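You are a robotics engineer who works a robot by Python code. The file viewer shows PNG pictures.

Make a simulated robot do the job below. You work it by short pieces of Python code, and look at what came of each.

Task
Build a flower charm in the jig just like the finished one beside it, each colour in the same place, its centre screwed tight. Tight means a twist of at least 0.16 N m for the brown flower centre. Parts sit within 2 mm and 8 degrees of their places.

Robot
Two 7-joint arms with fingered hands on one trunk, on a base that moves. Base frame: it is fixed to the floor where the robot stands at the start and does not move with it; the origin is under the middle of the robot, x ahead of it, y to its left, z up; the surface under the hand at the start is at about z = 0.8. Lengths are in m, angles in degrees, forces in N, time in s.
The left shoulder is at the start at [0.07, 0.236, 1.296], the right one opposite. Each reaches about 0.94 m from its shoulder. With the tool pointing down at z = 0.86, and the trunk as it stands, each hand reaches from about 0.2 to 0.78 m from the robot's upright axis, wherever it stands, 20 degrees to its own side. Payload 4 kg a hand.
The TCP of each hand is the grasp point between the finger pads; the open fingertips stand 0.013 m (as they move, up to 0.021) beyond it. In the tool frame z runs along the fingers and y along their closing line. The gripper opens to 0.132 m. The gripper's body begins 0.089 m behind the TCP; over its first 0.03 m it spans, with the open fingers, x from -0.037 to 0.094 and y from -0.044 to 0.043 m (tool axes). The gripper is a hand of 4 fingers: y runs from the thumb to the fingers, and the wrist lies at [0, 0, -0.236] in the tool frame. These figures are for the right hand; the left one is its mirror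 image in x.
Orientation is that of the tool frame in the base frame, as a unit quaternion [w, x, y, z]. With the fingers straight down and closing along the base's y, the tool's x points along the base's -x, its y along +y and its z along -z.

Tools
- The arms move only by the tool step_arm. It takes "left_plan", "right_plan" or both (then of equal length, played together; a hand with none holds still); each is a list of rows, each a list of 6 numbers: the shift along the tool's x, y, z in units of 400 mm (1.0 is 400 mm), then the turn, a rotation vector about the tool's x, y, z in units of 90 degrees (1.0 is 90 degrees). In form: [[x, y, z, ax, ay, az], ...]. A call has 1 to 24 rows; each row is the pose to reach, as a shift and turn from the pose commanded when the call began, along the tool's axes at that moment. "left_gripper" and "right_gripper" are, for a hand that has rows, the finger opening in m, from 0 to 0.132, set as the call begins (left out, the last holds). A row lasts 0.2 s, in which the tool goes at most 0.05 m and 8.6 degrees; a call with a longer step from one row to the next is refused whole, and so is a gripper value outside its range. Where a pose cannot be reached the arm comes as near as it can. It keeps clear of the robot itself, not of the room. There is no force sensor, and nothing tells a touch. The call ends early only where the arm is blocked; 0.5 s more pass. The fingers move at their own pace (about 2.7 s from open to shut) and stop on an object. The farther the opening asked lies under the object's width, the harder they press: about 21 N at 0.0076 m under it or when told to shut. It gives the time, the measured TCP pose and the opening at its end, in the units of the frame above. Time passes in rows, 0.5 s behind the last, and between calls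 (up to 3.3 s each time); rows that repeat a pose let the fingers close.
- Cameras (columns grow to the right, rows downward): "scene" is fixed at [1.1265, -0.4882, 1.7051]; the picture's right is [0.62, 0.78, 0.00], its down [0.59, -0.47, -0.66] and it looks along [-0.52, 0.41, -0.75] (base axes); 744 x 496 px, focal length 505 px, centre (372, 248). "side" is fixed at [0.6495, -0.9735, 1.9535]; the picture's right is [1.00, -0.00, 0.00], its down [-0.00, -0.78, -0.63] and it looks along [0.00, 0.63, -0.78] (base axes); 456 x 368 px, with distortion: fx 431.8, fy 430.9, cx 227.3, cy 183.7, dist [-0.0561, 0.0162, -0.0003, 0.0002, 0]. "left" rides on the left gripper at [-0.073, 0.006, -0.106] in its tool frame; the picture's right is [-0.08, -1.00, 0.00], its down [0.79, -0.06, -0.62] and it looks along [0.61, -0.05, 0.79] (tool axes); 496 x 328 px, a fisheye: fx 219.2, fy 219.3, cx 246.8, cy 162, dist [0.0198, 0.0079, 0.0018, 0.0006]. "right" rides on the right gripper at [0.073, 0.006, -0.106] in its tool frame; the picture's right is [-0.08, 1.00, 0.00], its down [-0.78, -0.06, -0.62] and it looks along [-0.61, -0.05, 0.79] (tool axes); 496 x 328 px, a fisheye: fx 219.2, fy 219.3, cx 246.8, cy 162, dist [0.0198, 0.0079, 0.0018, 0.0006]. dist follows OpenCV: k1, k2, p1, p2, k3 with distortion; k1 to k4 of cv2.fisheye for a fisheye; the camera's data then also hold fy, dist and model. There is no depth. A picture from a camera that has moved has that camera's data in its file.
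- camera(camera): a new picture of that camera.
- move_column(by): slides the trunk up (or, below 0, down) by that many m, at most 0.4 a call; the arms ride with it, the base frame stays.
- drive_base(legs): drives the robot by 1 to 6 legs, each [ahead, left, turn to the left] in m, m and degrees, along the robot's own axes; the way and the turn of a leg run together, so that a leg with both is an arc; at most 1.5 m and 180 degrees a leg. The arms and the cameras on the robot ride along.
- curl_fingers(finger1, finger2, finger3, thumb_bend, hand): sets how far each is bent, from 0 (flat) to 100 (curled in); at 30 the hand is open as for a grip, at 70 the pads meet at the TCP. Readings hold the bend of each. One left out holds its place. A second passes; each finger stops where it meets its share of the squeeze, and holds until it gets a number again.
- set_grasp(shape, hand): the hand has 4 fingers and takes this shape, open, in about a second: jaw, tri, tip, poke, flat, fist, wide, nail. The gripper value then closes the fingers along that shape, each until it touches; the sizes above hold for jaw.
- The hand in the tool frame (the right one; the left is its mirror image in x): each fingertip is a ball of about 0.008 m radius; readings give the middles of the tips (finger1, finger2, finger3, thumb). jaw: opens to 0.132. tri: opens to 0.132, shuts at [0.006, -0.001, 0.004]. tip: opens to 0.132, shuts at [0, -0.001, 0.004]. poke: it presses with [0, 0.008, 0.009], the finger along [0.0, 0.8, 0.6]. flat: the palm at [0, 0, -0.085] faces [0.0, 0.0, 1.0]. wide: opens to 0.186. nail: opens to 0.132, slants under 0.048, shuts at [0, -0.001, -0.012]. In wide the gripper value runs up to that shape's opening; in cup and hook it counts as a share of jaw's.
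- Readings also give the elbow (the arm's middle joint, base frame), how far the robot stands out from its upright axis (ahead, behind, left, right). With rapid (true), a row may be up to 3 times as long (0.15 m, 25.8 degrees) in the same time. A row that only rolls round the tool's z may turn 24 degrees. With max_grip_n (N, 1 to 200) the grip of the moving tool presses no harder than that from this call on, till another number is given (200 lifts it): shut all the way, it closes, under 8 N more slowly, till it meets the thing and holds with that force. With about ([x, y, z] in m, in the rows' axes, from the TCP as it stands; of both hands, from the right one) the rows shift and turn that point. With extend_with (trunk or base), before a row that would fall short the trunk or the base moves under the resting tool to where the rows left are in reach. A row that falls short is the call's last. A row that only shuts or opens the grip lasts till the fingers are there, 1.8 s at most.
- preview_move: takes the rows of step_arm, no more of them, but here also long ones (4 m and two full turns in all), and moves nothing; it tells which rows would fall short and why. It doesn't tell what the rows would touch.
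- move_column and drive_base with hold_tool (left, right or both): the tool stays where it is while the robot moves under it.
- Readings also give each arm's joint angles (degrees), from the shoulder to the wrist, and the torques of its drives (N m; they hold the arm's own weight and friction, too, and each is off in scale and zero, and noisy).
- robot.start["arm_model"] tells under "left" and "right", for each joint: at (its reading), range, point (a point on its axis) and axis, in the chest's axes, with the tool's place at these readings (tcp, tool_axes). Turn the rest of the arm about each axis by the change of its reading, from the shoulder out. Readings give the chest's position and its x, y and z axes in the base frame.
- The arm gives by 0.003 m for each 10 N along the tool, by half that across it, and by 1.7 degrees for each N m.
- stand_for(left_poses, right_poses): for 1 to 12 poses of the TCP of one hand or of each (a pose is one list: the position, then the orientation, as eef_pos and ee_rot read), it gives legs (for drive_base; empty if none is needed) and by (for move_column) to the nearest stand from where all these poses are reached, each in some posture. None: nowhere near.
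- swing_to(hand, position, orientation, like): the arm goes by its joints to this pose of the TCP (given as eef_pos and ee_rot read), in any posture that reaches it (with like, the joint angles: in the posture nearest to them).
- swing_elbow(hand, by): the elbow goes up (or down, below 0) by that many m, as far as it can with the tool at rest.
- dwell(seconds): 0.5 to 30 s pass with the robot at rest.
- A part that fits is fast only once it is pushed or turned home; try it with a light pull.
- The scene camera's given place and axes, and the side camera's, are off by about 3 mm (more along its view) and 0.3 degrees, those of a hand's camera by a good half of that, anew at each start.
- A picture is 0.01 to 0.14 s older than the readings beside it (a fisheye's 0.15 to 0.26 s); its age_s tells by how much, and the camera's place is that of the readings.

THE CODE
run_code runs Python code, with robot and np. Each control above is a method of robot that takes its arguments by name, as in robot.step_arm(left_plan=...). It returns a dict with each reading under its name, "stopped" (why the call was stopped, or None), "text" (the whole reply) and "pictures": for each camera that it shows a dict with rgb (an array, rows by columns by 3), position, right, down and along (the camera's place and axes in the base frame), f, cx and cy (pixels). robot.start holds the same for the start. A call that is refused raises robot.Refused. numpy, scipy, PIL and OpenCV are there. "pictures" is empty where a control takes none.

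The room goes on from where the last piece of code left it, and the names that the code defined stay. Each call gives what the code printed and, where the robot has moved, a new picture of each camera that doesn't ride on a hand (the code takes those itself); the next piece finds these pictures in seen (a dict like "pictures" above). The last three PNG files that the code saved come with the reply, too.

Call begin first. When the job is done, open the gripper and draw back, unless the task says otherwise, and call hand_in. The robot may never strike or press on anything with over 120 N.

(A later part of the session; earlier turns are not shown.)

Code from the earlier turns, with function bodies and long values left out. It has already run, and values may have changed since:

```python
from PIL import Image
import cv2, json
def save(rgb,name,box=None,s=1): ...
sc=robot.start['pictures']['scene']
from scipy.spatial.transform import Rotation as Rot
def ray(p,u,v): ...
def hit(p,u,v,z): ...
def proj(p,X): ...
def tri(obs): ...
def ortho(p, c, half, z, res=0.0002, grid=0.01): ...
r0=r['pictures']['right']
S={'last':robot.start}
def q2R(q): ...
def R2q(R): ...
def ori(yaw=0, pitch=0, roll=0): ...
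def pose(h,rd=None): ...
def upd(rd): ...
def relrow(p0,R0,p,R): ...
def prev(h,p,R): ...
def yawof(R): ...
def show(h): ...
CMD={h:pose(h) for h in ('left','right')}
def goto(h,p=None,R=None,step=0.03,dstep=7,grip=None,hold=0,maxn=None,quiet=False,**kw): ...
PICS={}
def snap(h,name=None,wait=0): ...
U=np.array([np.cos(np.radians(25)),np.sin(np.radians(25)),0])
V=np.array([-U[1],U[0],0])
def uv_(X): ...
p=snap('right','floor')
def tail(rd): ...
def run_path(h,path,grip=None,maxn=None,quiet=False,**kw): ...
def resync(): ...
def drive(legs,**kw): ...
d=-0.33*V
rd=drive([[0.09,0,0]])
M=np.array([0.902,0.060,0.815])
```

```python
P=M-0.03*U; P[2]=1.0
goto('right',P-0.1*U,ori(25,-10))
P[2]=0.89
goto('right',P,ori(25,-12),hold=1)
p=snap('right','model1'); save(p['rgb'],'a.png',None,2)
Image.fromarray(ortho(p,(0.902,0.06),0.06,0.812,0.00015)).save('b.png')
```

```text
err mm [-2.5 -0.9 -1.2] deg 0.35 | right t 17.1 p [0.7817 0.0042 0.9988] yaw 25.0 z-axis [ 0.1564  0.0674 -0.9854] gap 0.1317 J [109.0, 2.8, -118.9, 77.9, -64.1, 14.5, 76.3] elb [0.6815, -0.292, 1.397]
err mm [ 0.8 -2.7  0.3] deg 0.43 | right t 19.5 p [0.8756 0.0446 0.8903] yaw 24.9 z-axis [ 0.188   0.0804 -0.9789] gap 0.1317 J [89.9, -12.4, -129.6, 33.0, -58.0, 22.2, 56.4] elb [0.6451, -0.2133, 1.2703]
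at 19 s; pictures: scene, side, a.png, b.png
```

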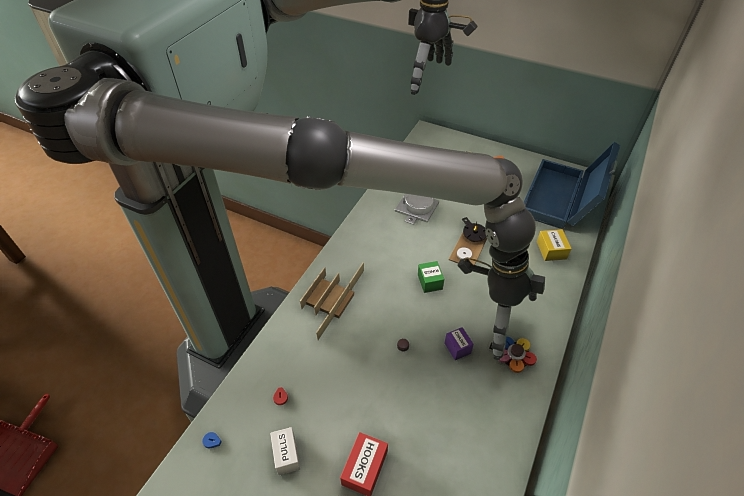

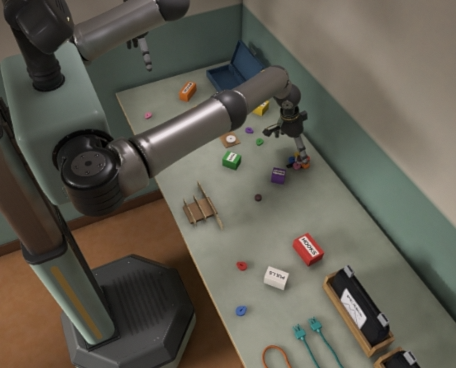

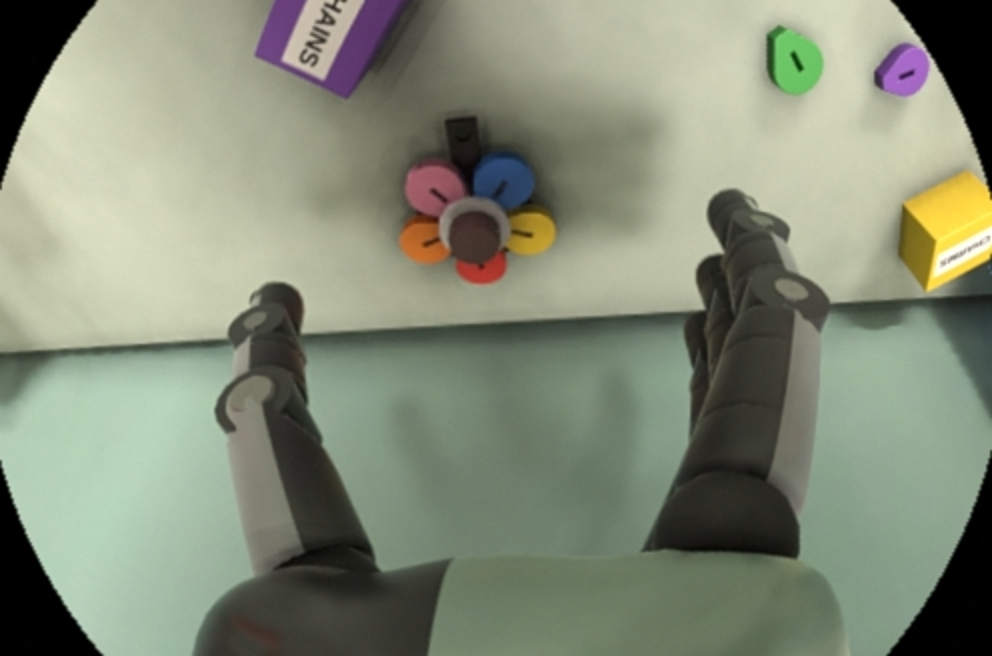

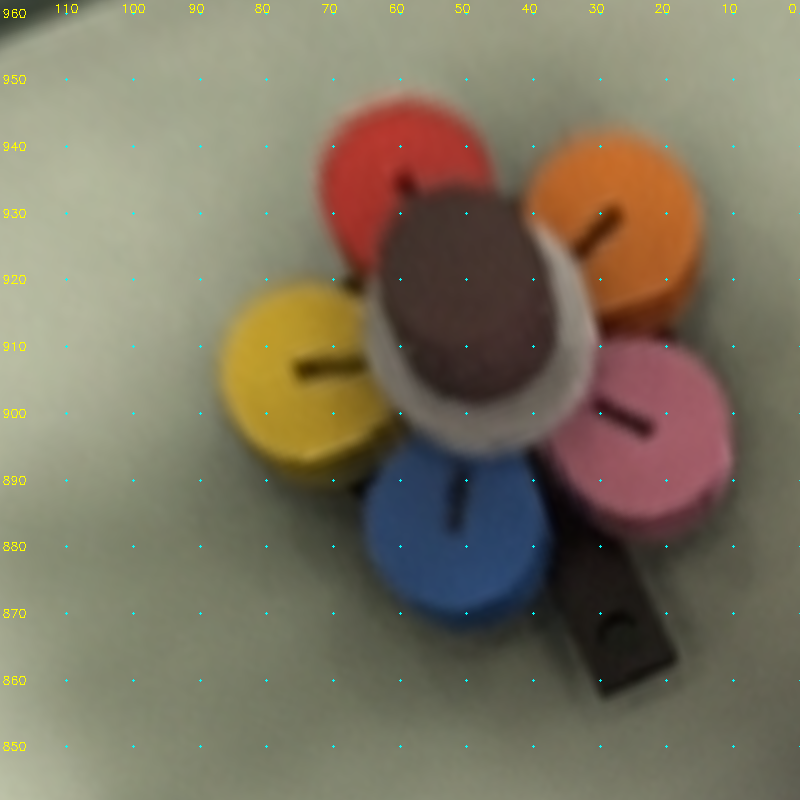

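```python
M=np.array([0.908,0.050,0.815])
def campose(h,cam,R):
    off=np.array([0.073 if h=='right' else -0.073,0.006,-0.106])
    return np.array(cam)-R.apply(off)
def rect(p,X,half=0.05,n=800,up=(0,0,1)):
    # virtual pinhole camera looking at X
    o=np.array(p['position']); a=np.array(X)-o; D=np.linalg.norm(a); a/=D
    r_=np.cross(a,up); 
    if np.linalg.norm(r_)<0.2: r_=np.array(p['right'])-a*(a@p['right'])
    r_/=np.linalg.norm(r_); d_=np.cross(a,r_)
    f=D*n/(2*half); g=(np.arange(n)-(n-1)/2)/f
    P=o+a+g[None,:,None]*r_+g[:,None,None]*d_
    uv=proj(p,P.reshape(-1,3)).astype(np.float32)
    im=cv2.remap(np.ascontiguousarray(p['rgb']),uv[:,0].reshape(n,n),uv[:,1].reshape(n,n),cv2.INTER_CUBIC)
    return dict(rgb=im,position=o,right=r_,down=d_,along=a,f=f,cx=(n-1)/2,cy=(n-1)/2)
def gam(im,g=0.6): return (255*(im/255.)**g).astype(np.uint8)
P=M-0.0*U; P[2]=0.865
goto('right',P,ori(25,-20),hold=1)
p=snap('right','model2'); v=rect(p,M); PICS['vm2']=v; save(gam(v['rgb']),'a.png')
P=M-0.02*U+0.01*V; P[2]=0.87
goto('right',P,ori(0,-40),hold=1)
p=snap('right','model3'); v=rect(p,M); PICS['vm3']=v; save(gam(v['rgb']),'b.png'); print(p['position'])
save(p['rgb'],'c.png',None,2)
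```

```text
err mm [-1.8 -2.1  0.2] deg 0.27 | right t 20.6 p [0.9062 0.0479 0.8652] yaw 25.1 z-axis [ 0.3133  0.1424 -0.9389] gap 0.1317 J [87.0, -9.8, -128.8, 35.5, -50.9, 11.5, 57.6] elb [0.6525, -0.222, 1.2544]
err mm [-1.2 -0.6 -0.9] deg 0.50 | right t 22.8 p [0.8844 0.05   0.8691] yaw 0.2 z-axis [ 0.6446 -0.0036 -0.7645] gap 0.1317 J [81.2, -13.5, -117.8, 41.6, -62.7, -27.4, 84.5] elb [0.6296, -0.2021, 1.2325]
[0.7597 0.0552 0.9037]
at 23 s; pictures: scene, side, a.png, b.png, c.png
```

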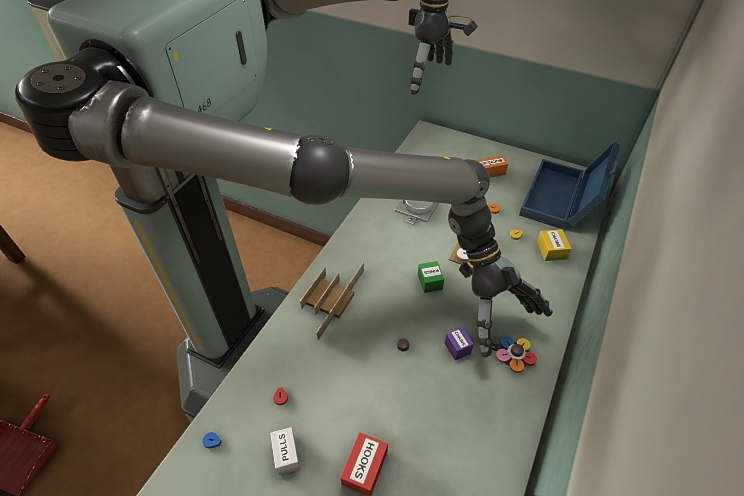

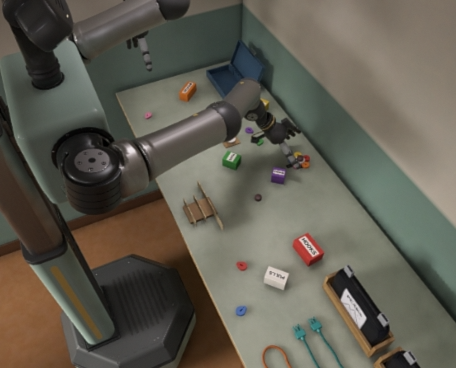

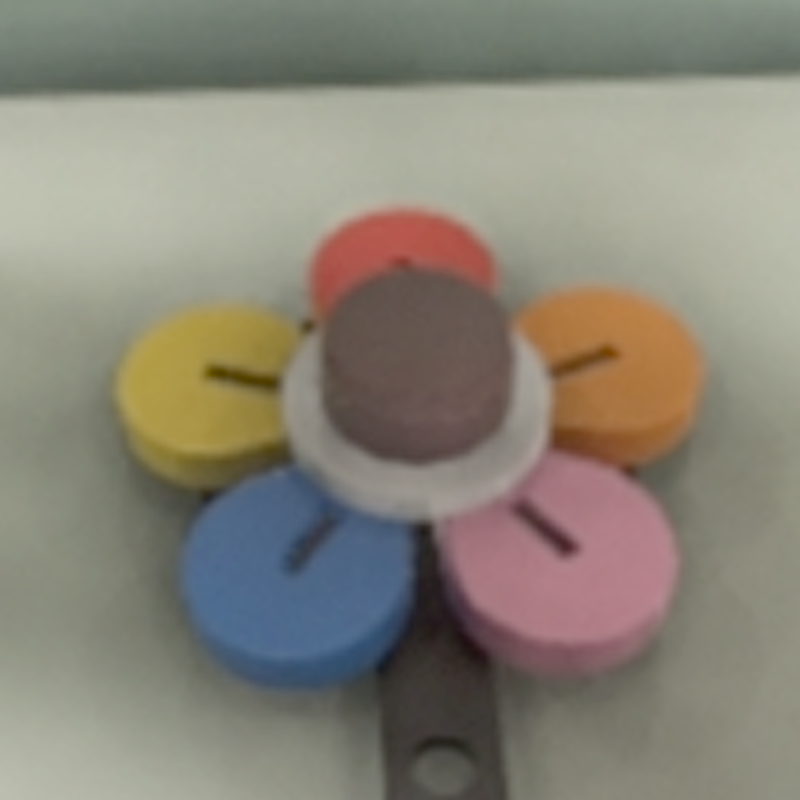

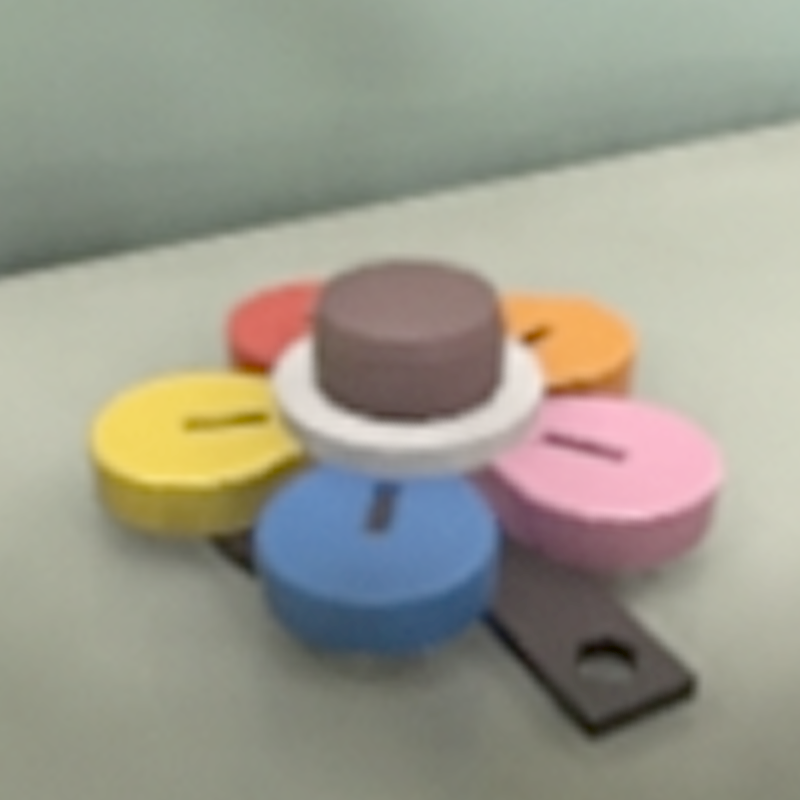

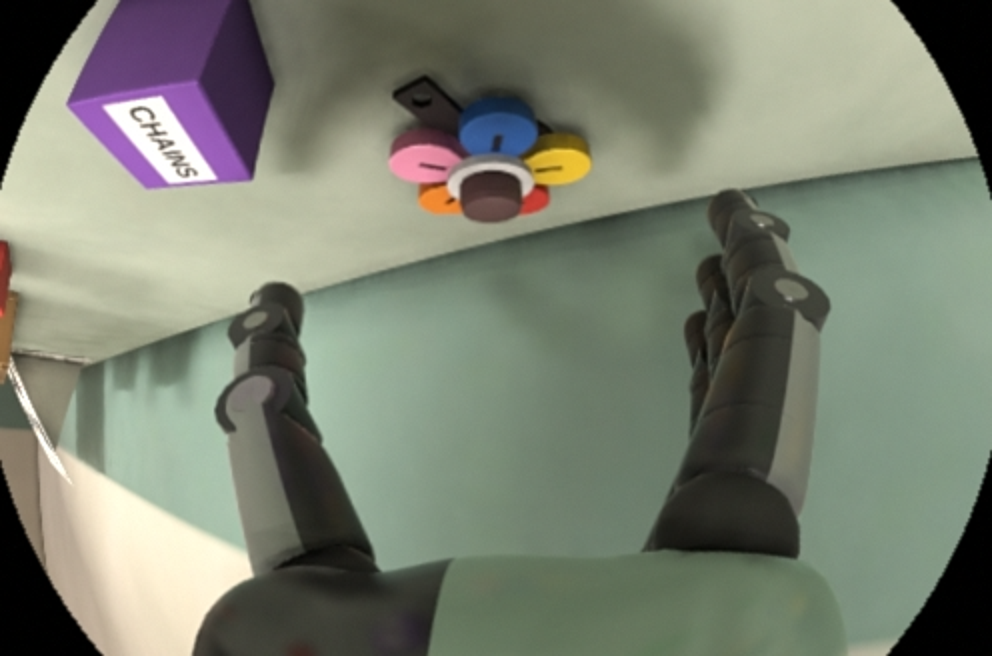

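```python
P=CMD['right'][0].copy(); P[2]=0.95; P=P-0.04*U
goto('right',P,ori(15,-20))
C=np.array([0.752,-0.113,0.806])
goto('right',(C[0],C[1],0.95),ori(25,0))
goto('right',(C[0],C[1],0.86),ori(25,0),hold=1)
p=snap('right','cen1'); v=rect(p,C,0.04,600); save(gam(v['rgb']),'a.png')
goto('right',(C[0],C[1],0.97),ori(25,0))
Rd=np.array([0.692,-0.363,0.806])
goto('right',(Rd[0],Rd[1],0.97),ori(25,0))
goto('right',Rd+0.02*U+[0,0,0.075],ori(25,0),hold=1)
p=snap('right','red1'); Image.fromarray(ortho(p,Rd,0.04,0.808,0.0001)).save('b.png')
save(p['rgb'],'c.png',None,2)
```

```text
err mm [-1.6 -2.7  0.3] deg 0.33 | right t 24.2 p [0.8478 0.031  0.9503] yaw 15.1 z-axis [ 0.3355  0.09   -0.9377] gap 0.1317 J [93.0, 0.7, -106.2, 60.8, -70.5, -9.0, 71.1] elb [0.6902, -0.2718, 1.3082]
err mm [-1.7 -1.  -2.1] deg 0.13 | right t 26.0 p [ 0.7503 -0.114   0.9479] yaw 25.1 z-axis [-0.002  -0.0004 -1.    ] gap 0.1317 J [101.7, 20.6, -113.1, 93.9, -70.3, 9.6, 73.0] elb [0.7236, -0.3858, 1.3518]
err mm [ 2.5  0.8 -1.6] deg 0.12 | right t 27.9 p [ 0.7545 -0.1122  0.8584] yaw 25.0 z-axis [-0.002  -0.0004 -1.    ] gap 0.1317 J [92.3, 17.7, -116.9, 86.6, -63.9, 3.6, 69.5] elb [0.7246, -0.3672, 1.2942]
err mm [ 0.3 -0.7  0.3] deg 0.04 | right t 29.2 p [ 0.7523 -0.1137  0.9703] yaw 25.0 z-axis [ 0.  0. -1.] gap 0.1317 J [103.2, 20.8, -111.7, 94.1, -72.2, 11.0, 73.0] elb [0.7243, -0.3869, 1.3642]
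err mm [-1.7 -0.2 -3.5] deg 0.13 | right t 31.5 p [ 0.6903 -0.3632  0.9665] yaw 25.1 z-axis [-0.002  -0.0004 -1.    ] gap 0.1317 J [116.1, 62.2, -124.8, 133.6, -73.6, 0.8, 68.1] elb [0.6721, -0.6371, 1.3626]
err mm [-0.7 -0.4 -2.5] deg 0.13 | right t 33.5 p [ 0.7094 -0.3549  0.8785] yaw 25.1 z-axis [-0.002  -0.0004 -1.    ] gap 0.1317 J [100.6, 58.2, -125.0, 123.1, -64.9, -9.1, 61.5] elb [0.6925, -0.6079, 1.3166]
at 33 s; pictures: scene, side, a.png, b.png, c.png
```

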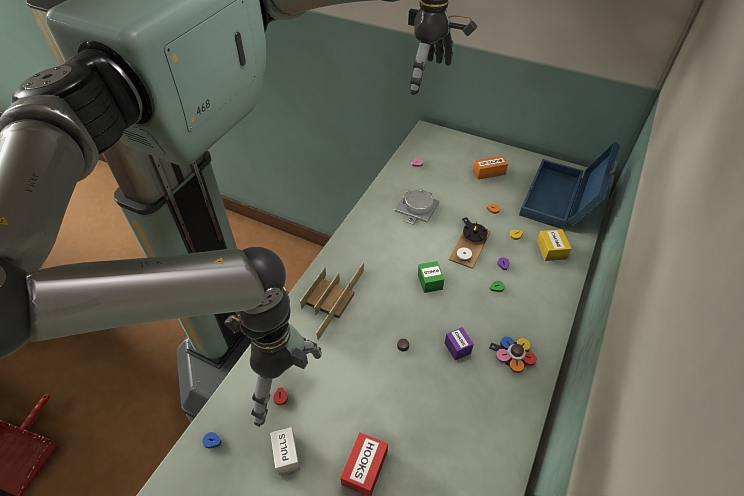

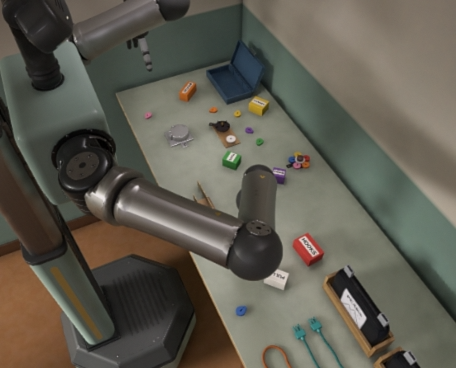

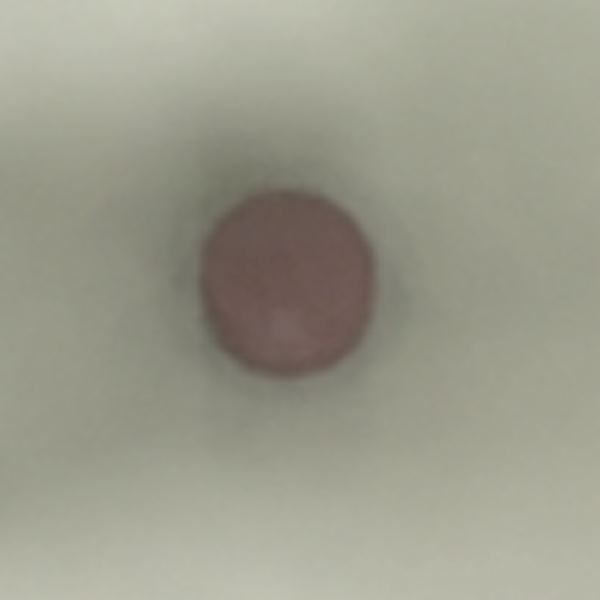

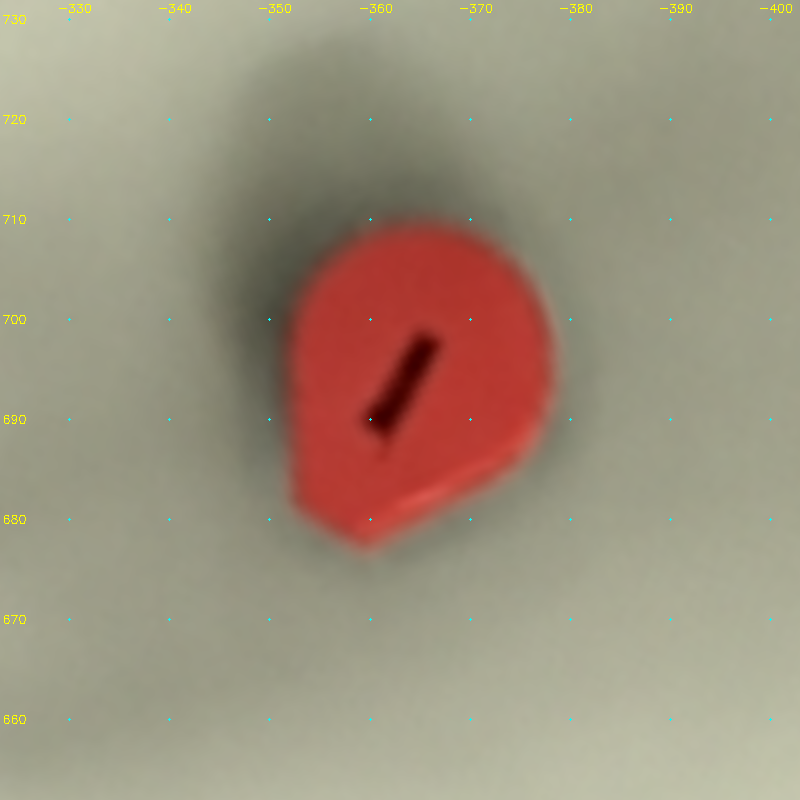

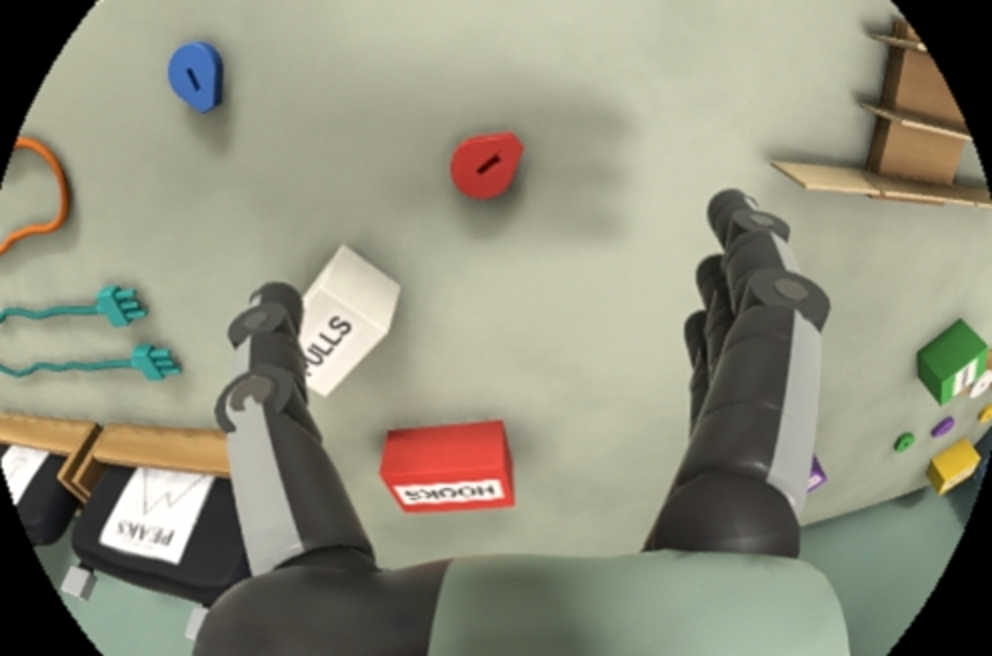

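```python
goto('right',(0.70,-0.33,0.99),ori(25,0))
AM=robot.start['arm_model']
def fk(h,q,rd=None):
    rd=rd or S['last']; m=AM[h]
    R=Rot.identity(); t=np.zeros(3); pts=[]
    for i in range(7):
        a=np.array(m['axis'][i]); a/=np.linalg.norm(a); c=np.array(m['point'][i])
        Ri=Rot.from_rotvec(a*np.radians(q[i]-m['at'][i]))
        pts.append(R.apply(c)+t)
        t=R.apply(c-Ri.apply(c))+t; R=R*Ri
    p=R.apply(m['tcp'])+t; Rt=R*Rot.from_matrix(np.array(m['tool_axes']).T)
    Rc=Rot.from_matrix(np.array(rd['chest axes']).T); pc=np.array(rd['chest position'])
    return Rc.apply(p)+pc,Rc*Rt,Rc.apply(np.array(pts))+pc
for h in ('left','right'):
    p_,R_,pts=fk(h,S['last'][h+'_joint angles']); print(h,p_,pose(h)[0],np.degrees((R_.inv()*pose(h)[1]).magnitude()),pts[3],S['last'][h+'_elbow'])
from scipy.optimize import least_squares
def ik(h,p,R,q0,w=0.00005):
    rg=np.array(AM[h]['range']); mid=rg.mean(1); hw=(rg[:,1]-rg[:,0])/2
    def f(q):
        pp,RR,_=fk(h,q); return np.r_[pp-p,(RR.inv()*R).as_rotvec()*0.2,w*50*((q-mid)/hw)**3]
    s=least_squares(f,np.clip(q0,rg[:,0]+1,rg[:,1]-1),bounds=(rg[:,0],rg[:,1]))
    return s.x,np.linalg.norm(f(s.x)[:6])
J=np.array([0.472,0.181,0.85])
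for yaw in (25,115,205,295):
    q,e=ik('left',J,ori(yaw),[90,20,100,100,65,0,0]); print(yaw,np.round(q),round(e,4),uv_(fk('left',q)[2][3]))
```

```text
err mm [-1.  -1.3 -1.4] deg 0.13 | right t 34.9 p [ 0.699  -0.3313  0.9886] yaw 25.1 z-axis [-0.002  -0.0004 -1.    ] gap 0.1317 J [115.1, 56.9, -119.1, 131.0, -75.5, 5.1, 71.5] elb [0.6836, -0.6068, 1.3725]
left [0.3583 0.2796 1.0914] [0.362  0.282  1.0895] 0.2647806202933607 [0.5071 0.0343 1.4189] [0.5057, 0.0363, 1.4194]
right [ 0.6967 -0.3336  0.9914] [ 0.699  -0.3313  0.9886] 0.1433880192581288 [ 0.6834 -0.6084  1.3728] [0.6836, -0.6068, 1.3725]
25 [110. -22. 147. 119.  39.  -4. -85.] 0.0001 [ 0.477 -0.208  1.385]
115 [110. -22. 147. 119.  39.  -4.   5.] 0.0001 [ 0.477 -0.208  1.385]
205 [110. -22. 147. 119.  39.  -4.  95.] 0.0001 [ 0.477 -0.208  1.385]
295 [111. -15. 147. 120.  41.  -6. 172.] 0.0272 [ 0.487 -0.165  1.395]
at 35 s; pictures: scene, side
```

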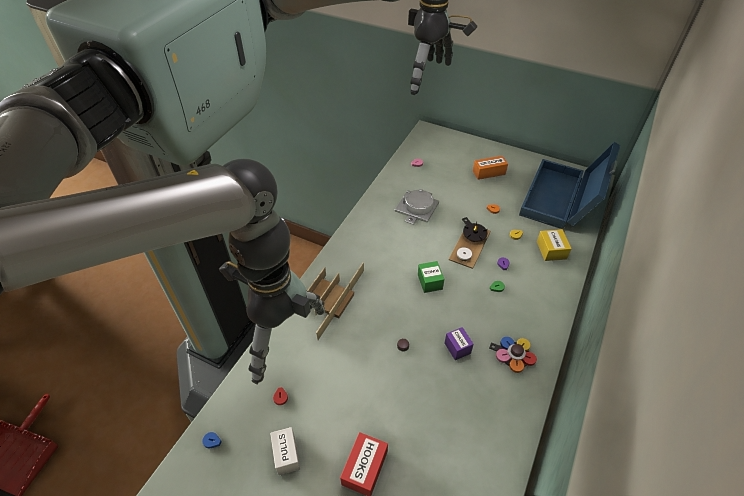

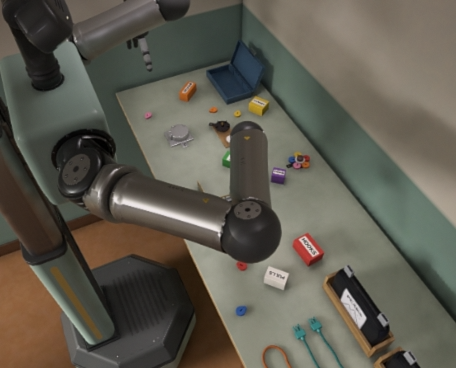

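```python
def ik3(h,p,R,j3,q0):
    rg=np.array(AM[h]['range']); idx=[0,1,3,4,5,6]
    lo=rg[idx,0].copy(); hi=rg[idx,1].copy(); lo[-1]=-400; hi[-1]=400
    def full(x): return np.r_[x[:2],j3,x[2:]]
    def f(x):
        pp,RR,_=fk(h,full(x)); return np.r_[pp-p,(RR.inv()*R).as_rotvec()*0.2]
    best=None
    for qq in q0:
        s=least_squares(f,np.clip(np.array(qq,float)[idx],lo+1,hi-1),bounds=(lo,hi),x_scale=50,max_nfev=60)
        if best is None or s.cost<best.cost: best=s
        if s.cost<1e-9: break
    return full(best.x),np.sqrt(2*best.cost)
seeds=[[30,10,0,80,0,80,0],[30,10,0,80,0,-80,0],[90,20,0,100,-65,0,90],[90,20,0,100,65,0,-90]]
for nm,P in dict(jig=(0.472,0.181,0.85),yellow=(0.688,0.306,0.82),pink=(0.341,0.292,0.82)).items():
  print(nm)
  for j3 in (-135,-120,-90,-60,-30,0,30,60,90,120,140):
    q,e=ik3('left',np.array(P),ori(25),j3,seeds)
    if e<0.003: print(np.round(q),round(e,4),uv_(fk('left',q)[2][3]))
```

```text
jig
[ 103.   51. -135.  117.  -55.   -8. -120.] 0.0 [0.392 0.164 1.328]
[  92.   56. -120.  117.  -64.  -11. -123.] 0.0 [0.375 0.18  1.291]
[  69.   59.  -90.  115.  -78.  -17. -127.] 0.0 [0.349 0.19  1.226]
yellow
[  88.   20. -135.   48.  -52.   27. -142.] 0.0 [0.491 0.008 1.266]
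[  83.   22. -120.   42.  -62.   19. -153.] 0.0 [0.488 0.011 1.244]
[ 75.  21. -90.  31. -75.  -3. 189.] 0.0 [0.482 0.005 1.209]
[ 68.  20. -60.  25. -79. -28. 176.] 0.0 [0.476 0.002 1.187]
[  61.   19.  -30.   26.  -79.  -54. -194.] 0.0 [0.464 0.005 1.16 ]
[ 40.   4.   0.  56.  29. -97.  58.] 0.0 [ 0.405 -0.068  1.051]
[ 61.  -5.  30.  27.  78. -61.   2.] 0.0 [ 0.475 -0.109  1.15 ]
[ 68.  -6.  60.  25.  79. -33. -10.] 0.0 [ 0.489 -0.104  1.183]
[ 75.  -7.  90.  30.  76.  -6. -23.] 0.0 [ 0.496 -0.103  1.205]
[ 83.  -7. 120.  42.  64.  18. -41.] 0.0 [ 0.503 -0.108  1.241]
[ 90.  -5. 140.  50.  48.  29. -57.] 0.0 [ 0.507 -0.102  1.274]
pink
[ 100.   82. -135.  114.  -57.  -12. -152.] 0.0 [0.233 0.247 1.289]
[  87.   83. -120.  114.  -59.  -13. -153.] 0.0 [0.226 0.248 1.279]
[  60.   84.  -90.  114.  -63.  -14. -154.] 0.0 [0.217 0.248 1.263]
[  32.   83.  -60.  113.  -67.  -16. -155.] 0.0 [0.208 0.248 1.248]
[  7.  79. -30. 112. -73. -19. 203.] 0.0 [0.195 0.244 1.22 ]
[ -53.  120.    0.  116.  -31.   -5. -142.] 0.0 [0.316 0.207 1.376]
[  -7.    3.   30.  117.   17. -113.   44.] 0.0 [ 0.142 -0.059  0.951]
[  11.  -14.   60.  115.  -42. -115.   70.] 0.0005 [ 0.242 -0.151  0.963]
[  87.   -9.  120.  114.   63.  -14. -102.] 0.0 [ 0.506 -0.118  1.264]
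[ 104.    6.  140.  116.   37.   -6. -112.] 0.0 [ 0.498 -0.037  1.359]
at 35 s; pictures: none, as the robot has not moved
```

```python
rd=drive([[0,-0.10,0]])
def UV(u,v,z): return u*U+v*V+np.array([0,0,z])
print(uv_(pose('left')[0]))
T=UV(0.55,-0.15,1.08)
q,e=ik3('left',T,ori(115),-110,seeds); print(np.round(q),e,uv_(fk('left',q)[2][3]))
try:
    rd=upd(robot.swing_to(hand='left',position=T.tolist(),orientation=R2q(ori(115)),like=q.tolist())); print(tail(rd)); CMD['left']=(T,ori(115))
except robot.Refused as ex: print('refused',ex)
show('left')
```

```text
time_s: 36.7
trunk travel left (down, up): [-0.776, 0.164]
robot x, y, heading: [0.2667, -0.351, 25.2]
stands out: [0.465, 0.288, 0.512, 0.59]
[ 0.448 -0.001  1.091]
[ 119.   55. -110.  119.  -84.   16.  -29.] 0.008202578998984586 [0.357 0.073 1.398]
refused it found no way there; nothing moved
left t 36.7 p [0.4061 0.1888 1.0908] yaw 25.2 z-axis [-0.0024  0.0015 -1.    ] gap 0.1318 J [111.1, -20.2, 89.2, 128.6, 83.7, 20.4, -109.7] elb [0.548, -0.0568, 1.4165]
at 37 s; pictures: scene, side
```

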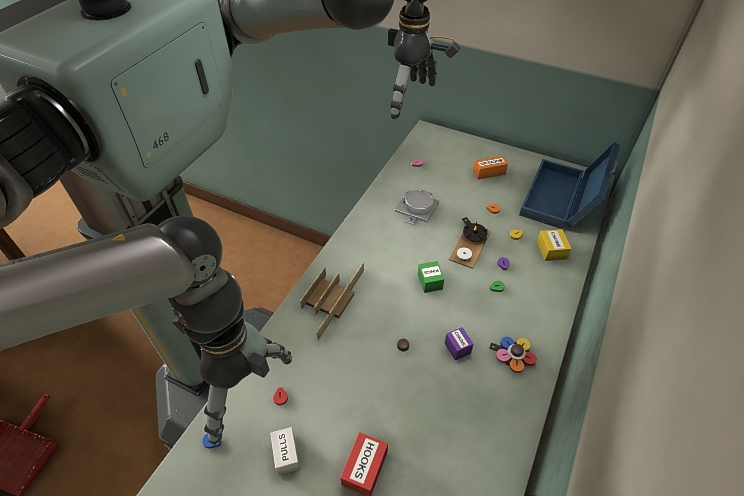

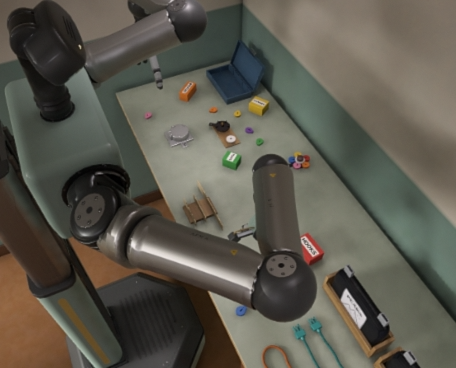

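```python
T=UV(0.78,-0.13,1.05)
print(prev('left',T,ori(25)))
for j3 in (-120,-90,-60,-30,0,30,60,90,120):
    q,e=ik3('left',T,ori(25),j3,seeds); print(np.round(q),round(e,4),uv_(fk('left',q)[2][3]))
```

```text
every row is in reach
left fingertips at the last pose, as now bent (base frame): [[0.749, 0.289, 1.044], [0.728, 0.28, 1.044], [0.708, 0.27, 1.044], [0.792, 0.144, 1.046]]
[ 104.   19. -120.   40.  -84.   28. -161.] 0.0003 [ 0.491 -0.111  1.366]
[  95.   35.  -90.   60.  -84.    2. -155.] 0.0386 [ 0.459 -0.021  1.325]
[ 76.  43. -60.  71. -84. -15. 201.] 0.079 [0.428 0.021 1.249]
[  82.   -0.  -30.    8.   84. -115.    9.] 0.0225 [ 0.508 -0.213  1.277]
[ 88.  -1.   0.   2.  84. -91.   6.] 0.0163 [ 0.508 -0.2    1.314]
[  82.   11.   30.    8.  -84. -115.  159.] 0.0178 [ 0.497 -0.111  1.277]
[ 92.   2.  60.   2.  84. -32.  -1.] 0.0632 [ 0.505 -0.153  1.324]
[ 95. -23.  90.  60.  84.   3. -37.] 0.0371 [ 0.491 -0.302  1.328]
[105.  -7. 120.  42.  82.  31. -33.] 0.0 [ 0.501 -0.21   1.37 ]
at 37 s; pictures: scene, side
```

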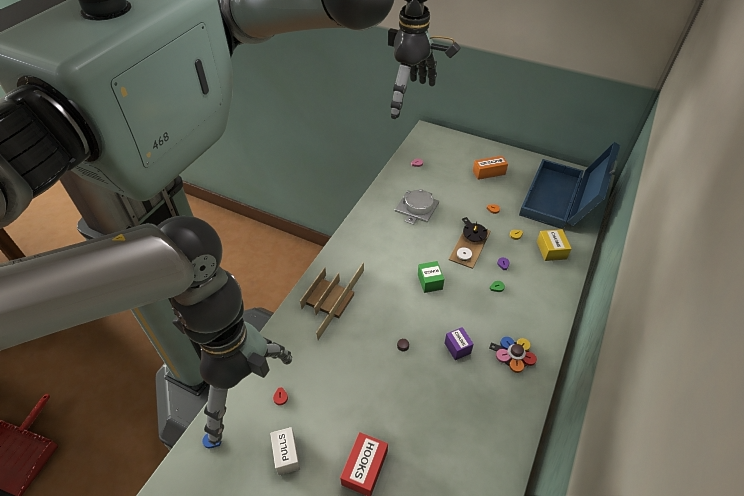

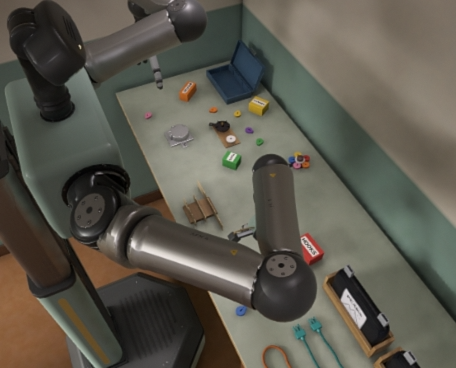

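```python
rd=upd(robot.move_column(by=0.15)); resync(); print(tail(rd))
T=UV(0.72,-0.13,0.99)
q0=None
for j3 in (120,90,60,30,15,0,-15,-30,-60,-90,-120):
    q,e=ik3('left',T,ori(-60),j3,([q0] if q0 is not None else [[90,0,0,60,60,0,-130]])+seeds); q0=q; print(np.round(q),round(e,4),uv_(fk('left',q)[2][3]))
print(prev('left',T,ori(-50)))
```

```text
time_s: 39.1
trunk travel left (down, up): [-0.926, 0.014]
robot x, y, heading: [0.2666, -0.3507, 25.2]
stands out: [0.465, 0.288, 0.513, 0.589]
[  89.  -17.  120.   63.   62.   12. -135.] 0.0 [ 0.502 -0.27   1.424]
[  76.  -19.   90.   56.   79.   -8. -121.] 0.0 [ 0.49  -0.28   1.363]
[  62.  -20.   60.   54.   84.  -31. -109.] 0.02 [ 0.466 -0.288  1.302]
[  43.    0.   30.   56.  -78. -110.   59.] 0.0 [ 0.416 -0.179  1.208]
[  33.    1.   15.   71.  -28. -105.   19.] 0.0 [ 0.376 -0.181  1.171]
[  32.    5.    0.   73.   17. -105.  -14.] 0.0 [ 0.369 -0.165  1.167]
[  38.    8.  -15.   63.   61. -108.  -48.] 0.0 [ 0.396 -0.153  1.191]
[  43.   11.  -30.   55.   84. -115.  -63.] 0.0127 [ 0.416 -0.142  1.214]
[ 62.  32. -60.  55. -84. -26. 109.] 0.0125 [ 0.442 -0.034  1.316]
[ 76.  32. -90.  56. -77.  -6. 118.] 0.0 [ 0.463 -0.037  1.37 ]
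[  89.   30. -120.   63.  -62.   13.  131.] 0.0 [ 0.475 -0.046  1.425]
every row is in reach
left fingertips at the last pose, as now bent (base frame): [[0.779, 0.217, 0.987], [0.764, 0.234, 0.987], [0.75, 0.252, 0.987], [0.65, 0.138, 0.988]]
at 39 s; pictures: scene, side
```

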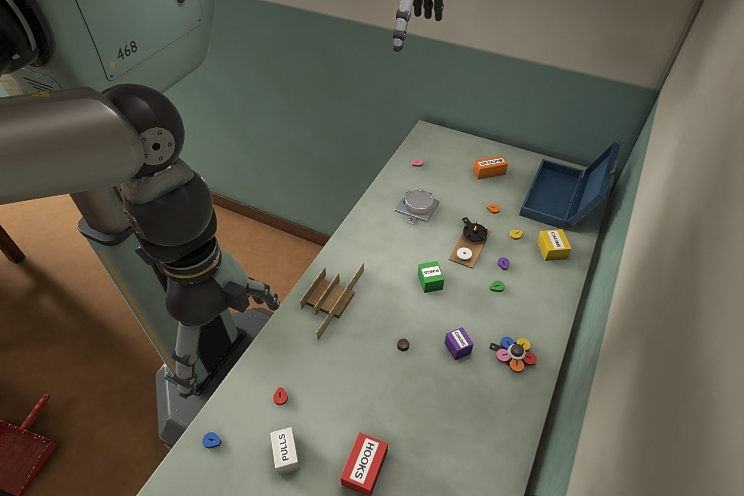

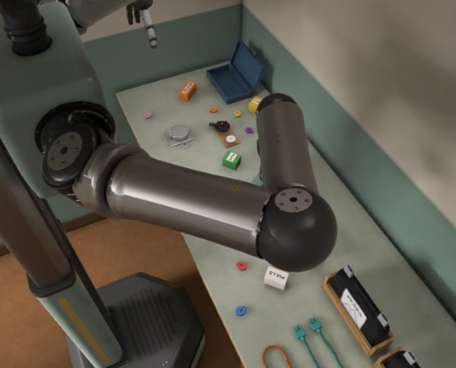

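```python
T=UV(0.72,-0.13,1.06)
goto('left',T,ori(25))
def try_swing(h,T,R,like):
    try:
        rd=upd(robot.swing_to(hand=h,position=list(map(float,T)),orientation=list(map(float,R2q(R))),like=list(map(float,like)))); print(tail(rd)); CMD[h]=(np.array(T),R); show(h); return True
    except robot.Refused as ex: print('refused',ex); return False
T2=UV(0.72,-0.15,1.06)
q,e=ik3('left',T2,ori(60),-110,seeds); print(np.round(q),e)
ok=try_swing('left',T2,ori(60),q)
```

```text
err mm [0.9 1.7 2.9] deg 0.37 | left t 43.6 p [0.7084 0.1882 1.0629] yaw 25.3 z-axis [ 0.0039  0.0009 -1.    ] gap 0.1318 J [106.3, -14.4, 137.9, 75.2, 50.4, 25.3, -63.2] elb [0.5589, -0.0262, 1.5208]
[  93.   32. -110.   68.  -73.    9. -109.] 1.834587742801064e-09
refused it found no way there; nothing moved
at 44 s; pictures: scene, side
```

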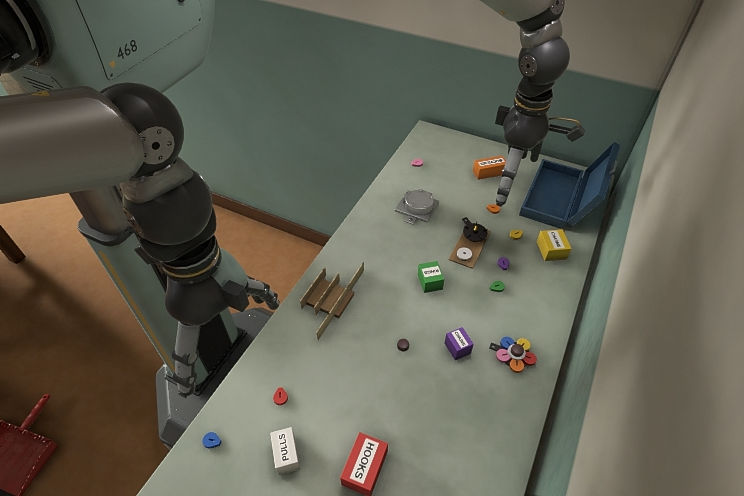

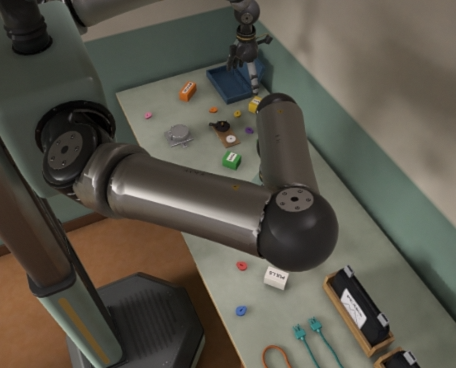

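```python
qs=[S['last']['left_joint angles'],[90,-14,110,70,66,5,-50],[75,-15,85,68,70,-15,-40],[58,-12,55,72,60,-50,-40],[45,-5,25,80,35,-82,-40],[42,5,0,82,0,-95,-50],[45,18,-25,80,-35,-82,-70],[58,28,-55,72,-60,-50,-80],[77,32,-88,68,-72,-12,-80],[92,32,-115,72,-62,8,-80]]
qs=[np.array(q,float) for q in qs]
for a,b in zip(qs[:-1],qs[1:]):
    for s in (0.5,1):
        p_,R_,pts=fk('left',a+(b-a)*s); z=R_.apply([0,0,1]); print(uv_(p_),uv_(z),'elb',uv_(pts[3]))
```

```text
[ 0.717 -0.074  1.046] [ 0.049  0.034 -0.998] elb [ 0.503 -0.255  1.476]
[ 0.712 -0.034  1.035] [ 0.072  0.06  -0.996] elb [ 0.505 -0.251  1.434]
[0.717 0.003 1.03 ] [ 0.128  0.136 -0.982] elb [ 0.502 -0.252  1.396]
[0.726 0.022 1.028] [ 0.18   0.186 -0.966] elb [ 0.494 -0.255  1.358]
[0.766 0.063 1.054] [ 0.378  0.249 -0.892] elb [ 0.482 -0.248  1.317]
[0.803 0.053 1.081] [ 0.531  0.199 -0.824] elb [ 0.463 -0.242  1.277]
[0.846 0.031 1.144] [ 0.668  0.12  -0.734] elb [ 0.447 -0.227  1.248]
[ 0.853 -0.046  1.164] [ 0.641 -0.036 -0.766] elb [ 0.427 -0.213  1.219]
[ 0.861 -0.094  1.189] [ 0.587 -0.017 -0.809] elb [ 0.422 -0.189  1.214]
[ 0.844 -0.136  1.177] [ 0.481  0.089 -0.872] elb [ 0.416 -0.165  1.209]
[ 0.866 -0.158  1.184] [ 0.57   0.222 -0.791] elb [ 0.418 -0.133  1.218]
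[ 0.864 -0.181  1.153] [ 0.616  0.267 -0.742] elb [ 0.417 -0.101  1.229]
[ 0.873 -0.229  1.123] [ 0.666  0.138 -0.733] elb [ 0.432 -0.078  1.26 ]
[ 0.838 -0.226  1.06 ] [ 0.548  0.061 -0.834] elb [ 0.44  -0.055  1.291]
[ 0.802 -0.238  1.036] [ 0.398 -0.035 -0.917] elb [ 0.456 -0.048  1.333]
[ 0.748 -0.2    1.019] [ 0.166 -0.035 -0.985] elb [ 0.464 -0.038  1.376]
[ 0.742 -0.197  1.024] [ 0.134 -0.049 -0.99 ] elb [ 0.469 -0.038  1.409]
[ 0.729 -0.178  1.029] [ 0.081 -0.052 -0.995] elb [ 0.47  -0.036  1.443]
at 44 s; pictures: none, as the robot has not moved
```

```python
rd=drive([[-0.12,0,0]])
for q in qs[2:]:
    p_,R_,pts=fk('left',q)
    if not try_swing('left',p_,R_,q): break
```

```text
time_s: 45.4
trunk travel left (down, up): [-0.926, 0.014]
robot x, y, heading: [0.1609, -0.406, 25.1]
stands out: [0.73, 0.288, 0.381, 0.589]
time_s: 48.2
trunk travel left (down, up): [-0.926, 0.014]
robot x, y, heading: [0.1613, -0.4058, 25.1]
stands out: [0.711, 0.288, 0.538, 0.589]
left t 48.2 p [0.5386 0.2757 1.031 ] yaw 34.2 z-axis [ 0.0798  0.2453 -0.9662] gap 0.1319 J [74.5, -15.7, 83.9, 69.8, 70.9, -15.9, -40.8] elb [0.4464, -0.074, 1.3583]
time_s: 49.6
trunk travel left (down, up): [-0.926, 0.014]
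robot x, y, heading: [0.1613, -0.4058, 25.1]
stands out: [0.762, 0.288, 0.57, 0.589]
left t 49.6 p [0.5965 0.3366 1.0831] yaw 13.0 z-axis [ 0.3979  0.4006 -0.8253] gap 0.1319 J [57.4, -12.0, 53.9, 73.2, 61.3, -51.1, -40.7] elb [0.4122, -0.0747, 1.2754]
time_s: 51.2
trunk travel left (down, up): [-0.926, 0.014]
robot x, y, heading: [0.1613, -0.4058, 25.1]
stands out: [0.839, 0.288, 0.445, 0.589]
left t 51.2 p [0.6833 0.2698 1.166 ] yaw -41.0 z-axis [ 0.5927  0.2402 -0.7688] gap 0.1319 J [44.6, -4.7, 24.1, 81.0, 36.5, -82.8, -41.1] elb [0.3663, -0.0619, 1.2234]
time_s: 52.6
trunk travel left (down, up): [-0.926, 0.014]
robot x, y, heading: [0.1613, -0.4058, 25.1]
stands out: [0.83, 0.288, 0.366, 0.589]
left t 52.6 p [0.7133 0.1849 1.1801] yaw -115.8 z-axis [ 0.3968  0.2842 -0.8728] gap 0.1319 J [41.9, 5.7, -2.4, 83.0, 8.7, -95.9, -56.5] elb [0.3348, -0.0193, 1.2135]
time_s: 54.3
trunk travel left (down, up): [-0.925, 0.015]
robot x, y, heading: [0.1613, -0.4058, 25.1]
stands out: [0.818, 0.288, 0.406, 0.589]
left t 54.3 p [0.7527 0.1512 1.1553] yaw -179.6 z-axis [ 0.4459  0.5023 -0.7409] gap 0.1319 J [44.6, 17.9, -24.6, 81.2, -35.3, -82.8, -70.4] elb [0.3089, 0.0368, 1.2261]
time_s: 55.9
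trunk travel left (down, up): [-0.925, 0.015]
robot x, y, heading: [0.1613, -0.4058, 25.1]
stands out: [0.827, 0.288, 0.463, 0.589]
left t 55.9 p [0.7472 0.0995 1.0629] yaw 112.3 z-axis [ 0.4702  0.286  -0.835 ] gap 0.1319 J [58.1, 28.5, -55.0, 73.4, -61.3, -50.3, -78.4] elb [0.312, 0.0891, 1.2909]
time_s: 57.5
trunk travel left (down, up): [-0.925, 0.015]
robot x, y, heading: [0.1613, -0.4058, 25.1]
stands out: [0.743, 0.288, 0.468, 0.589]
left t 57.5 p [0.6547 0.0875 1.021 ] yaw 91.7 z-axis [ 0.1628  0.0421 -0.9858] gap 0.1319 J [77.0, 32.7, -87.6, 69.5, -72.5, -12.7, -79.2] elb [0.323, 0.1153, 1.3762]
time_s: 58.9
trunk travel left (down, up): [-0.925, 0.015]
robot x, y, heading: [0.1613, -0.4058, 25.1]
stands out: [0.72, 0.288, 0.48, 0.589]
left t 58.9 p [0.6277 0.0978 1.0288] yaw 82.9 z-axis [ 0.0983 -0.0118 -0.9951] gap 0.1319 J [91.8, 32.6, -114.5, 72.8, -62.1, 7.3, -80.1] elb [0.3297, 0.1187, 1.4435]
at 59 s; pictures: scene, side
```

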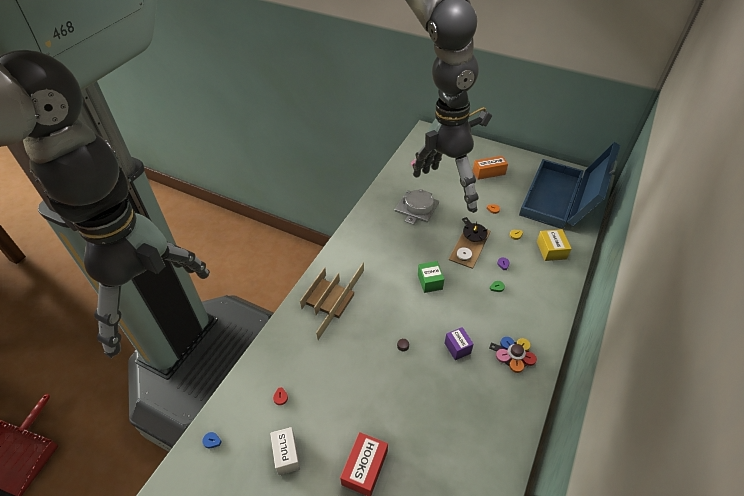

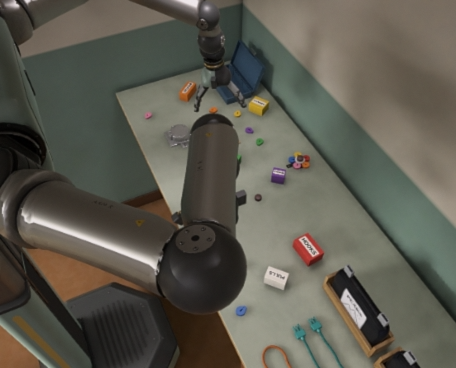

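```python
goto('left',UV(0.52,-0.12,1.13),ori(115))
rd=drive([[0.12,0,0]])
rd=upd(robot.move_column(by=-0.13)); resync(); show('left'); show('right')
B=np.array([0.618,0.228,0.82])
goto('left',(B[0],B[1],0.99),ori(205))
goto('left',(B[0],B[1],0.89),ori(205),hold=1)
p=snap('left','base1'); save(p['rgb'],'a.png',None,2)
v=rect(p,B,0.06); save(gam(v['rgb'],0.5),'b.png')
```

```text
err mm [-0.5  1.1 -2.1] deg 0.19 | left t 60.6 p [0.5215 0.1121 1.1279] yaw 114.9 z-axis [ 0.0028  0.0006 -1.    ] gap 0.1319 J [109.1, 46.6, -118.9, 96.6, -73.7, 11.0, -42.1] elb [0.2464, 0.1567, 1.5137]
time_s: 62.5
trunk travel left (down, up): [-0.924, 0.016]
robot x, y, heading: [0.264, -0.35, 25.1]
stands out: [0.639, 0.288, 0.552, 0.588]
left t 64.7 p [0.6294 0.1617 0.9986] yaw 114.7 z-axis [ 0.0011  0.0017 -1.    ] gap 0.1319 J [109.2, 46.6, -119.0, 96.5, -73.6, 11.0, -42.2] elb [0.355, 0.2111, 1.3835]
right t 64.7 p [ 0.7442 -0.4251  1.0118] yaw 24.7 z-axis [ 0.0024 -0.0015 -1.    ] gap 0.1317 J [115.6, 57.0, -119.0, 131.2, -75.8, 5.3, 71.8] elb [0.7246, -0.7023, 1.392]
err mm [ 0.3  2.9 -0.7] deg 0.12 | left t 68.4 p [0.6183 0.2309 0.9893] yaw -155.0 z-axis [-0.002  -0.0004 -1.    ] gap 0.1319 J [106.9, 49.9, -118.8, 87.0, -74.8, 11.6, 35.5] elb [0.3375, 0.216, 1.3702]
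err mm [0.4 0.2 1.6] deg 0.12 | left t 69.8 p [0.6184 0.2282 0.8916] yaw -155.0 z-axis [-0.002  -0.0004 -1.    ] gap 0.1319 J [94.5, 47.5, -119.8, 81.5, -64.1, 6.7, 34.5] elb [0.3576, 0.2148, 1.3238]
at 70 s; pictures: scene, side, a.png, b.png
```

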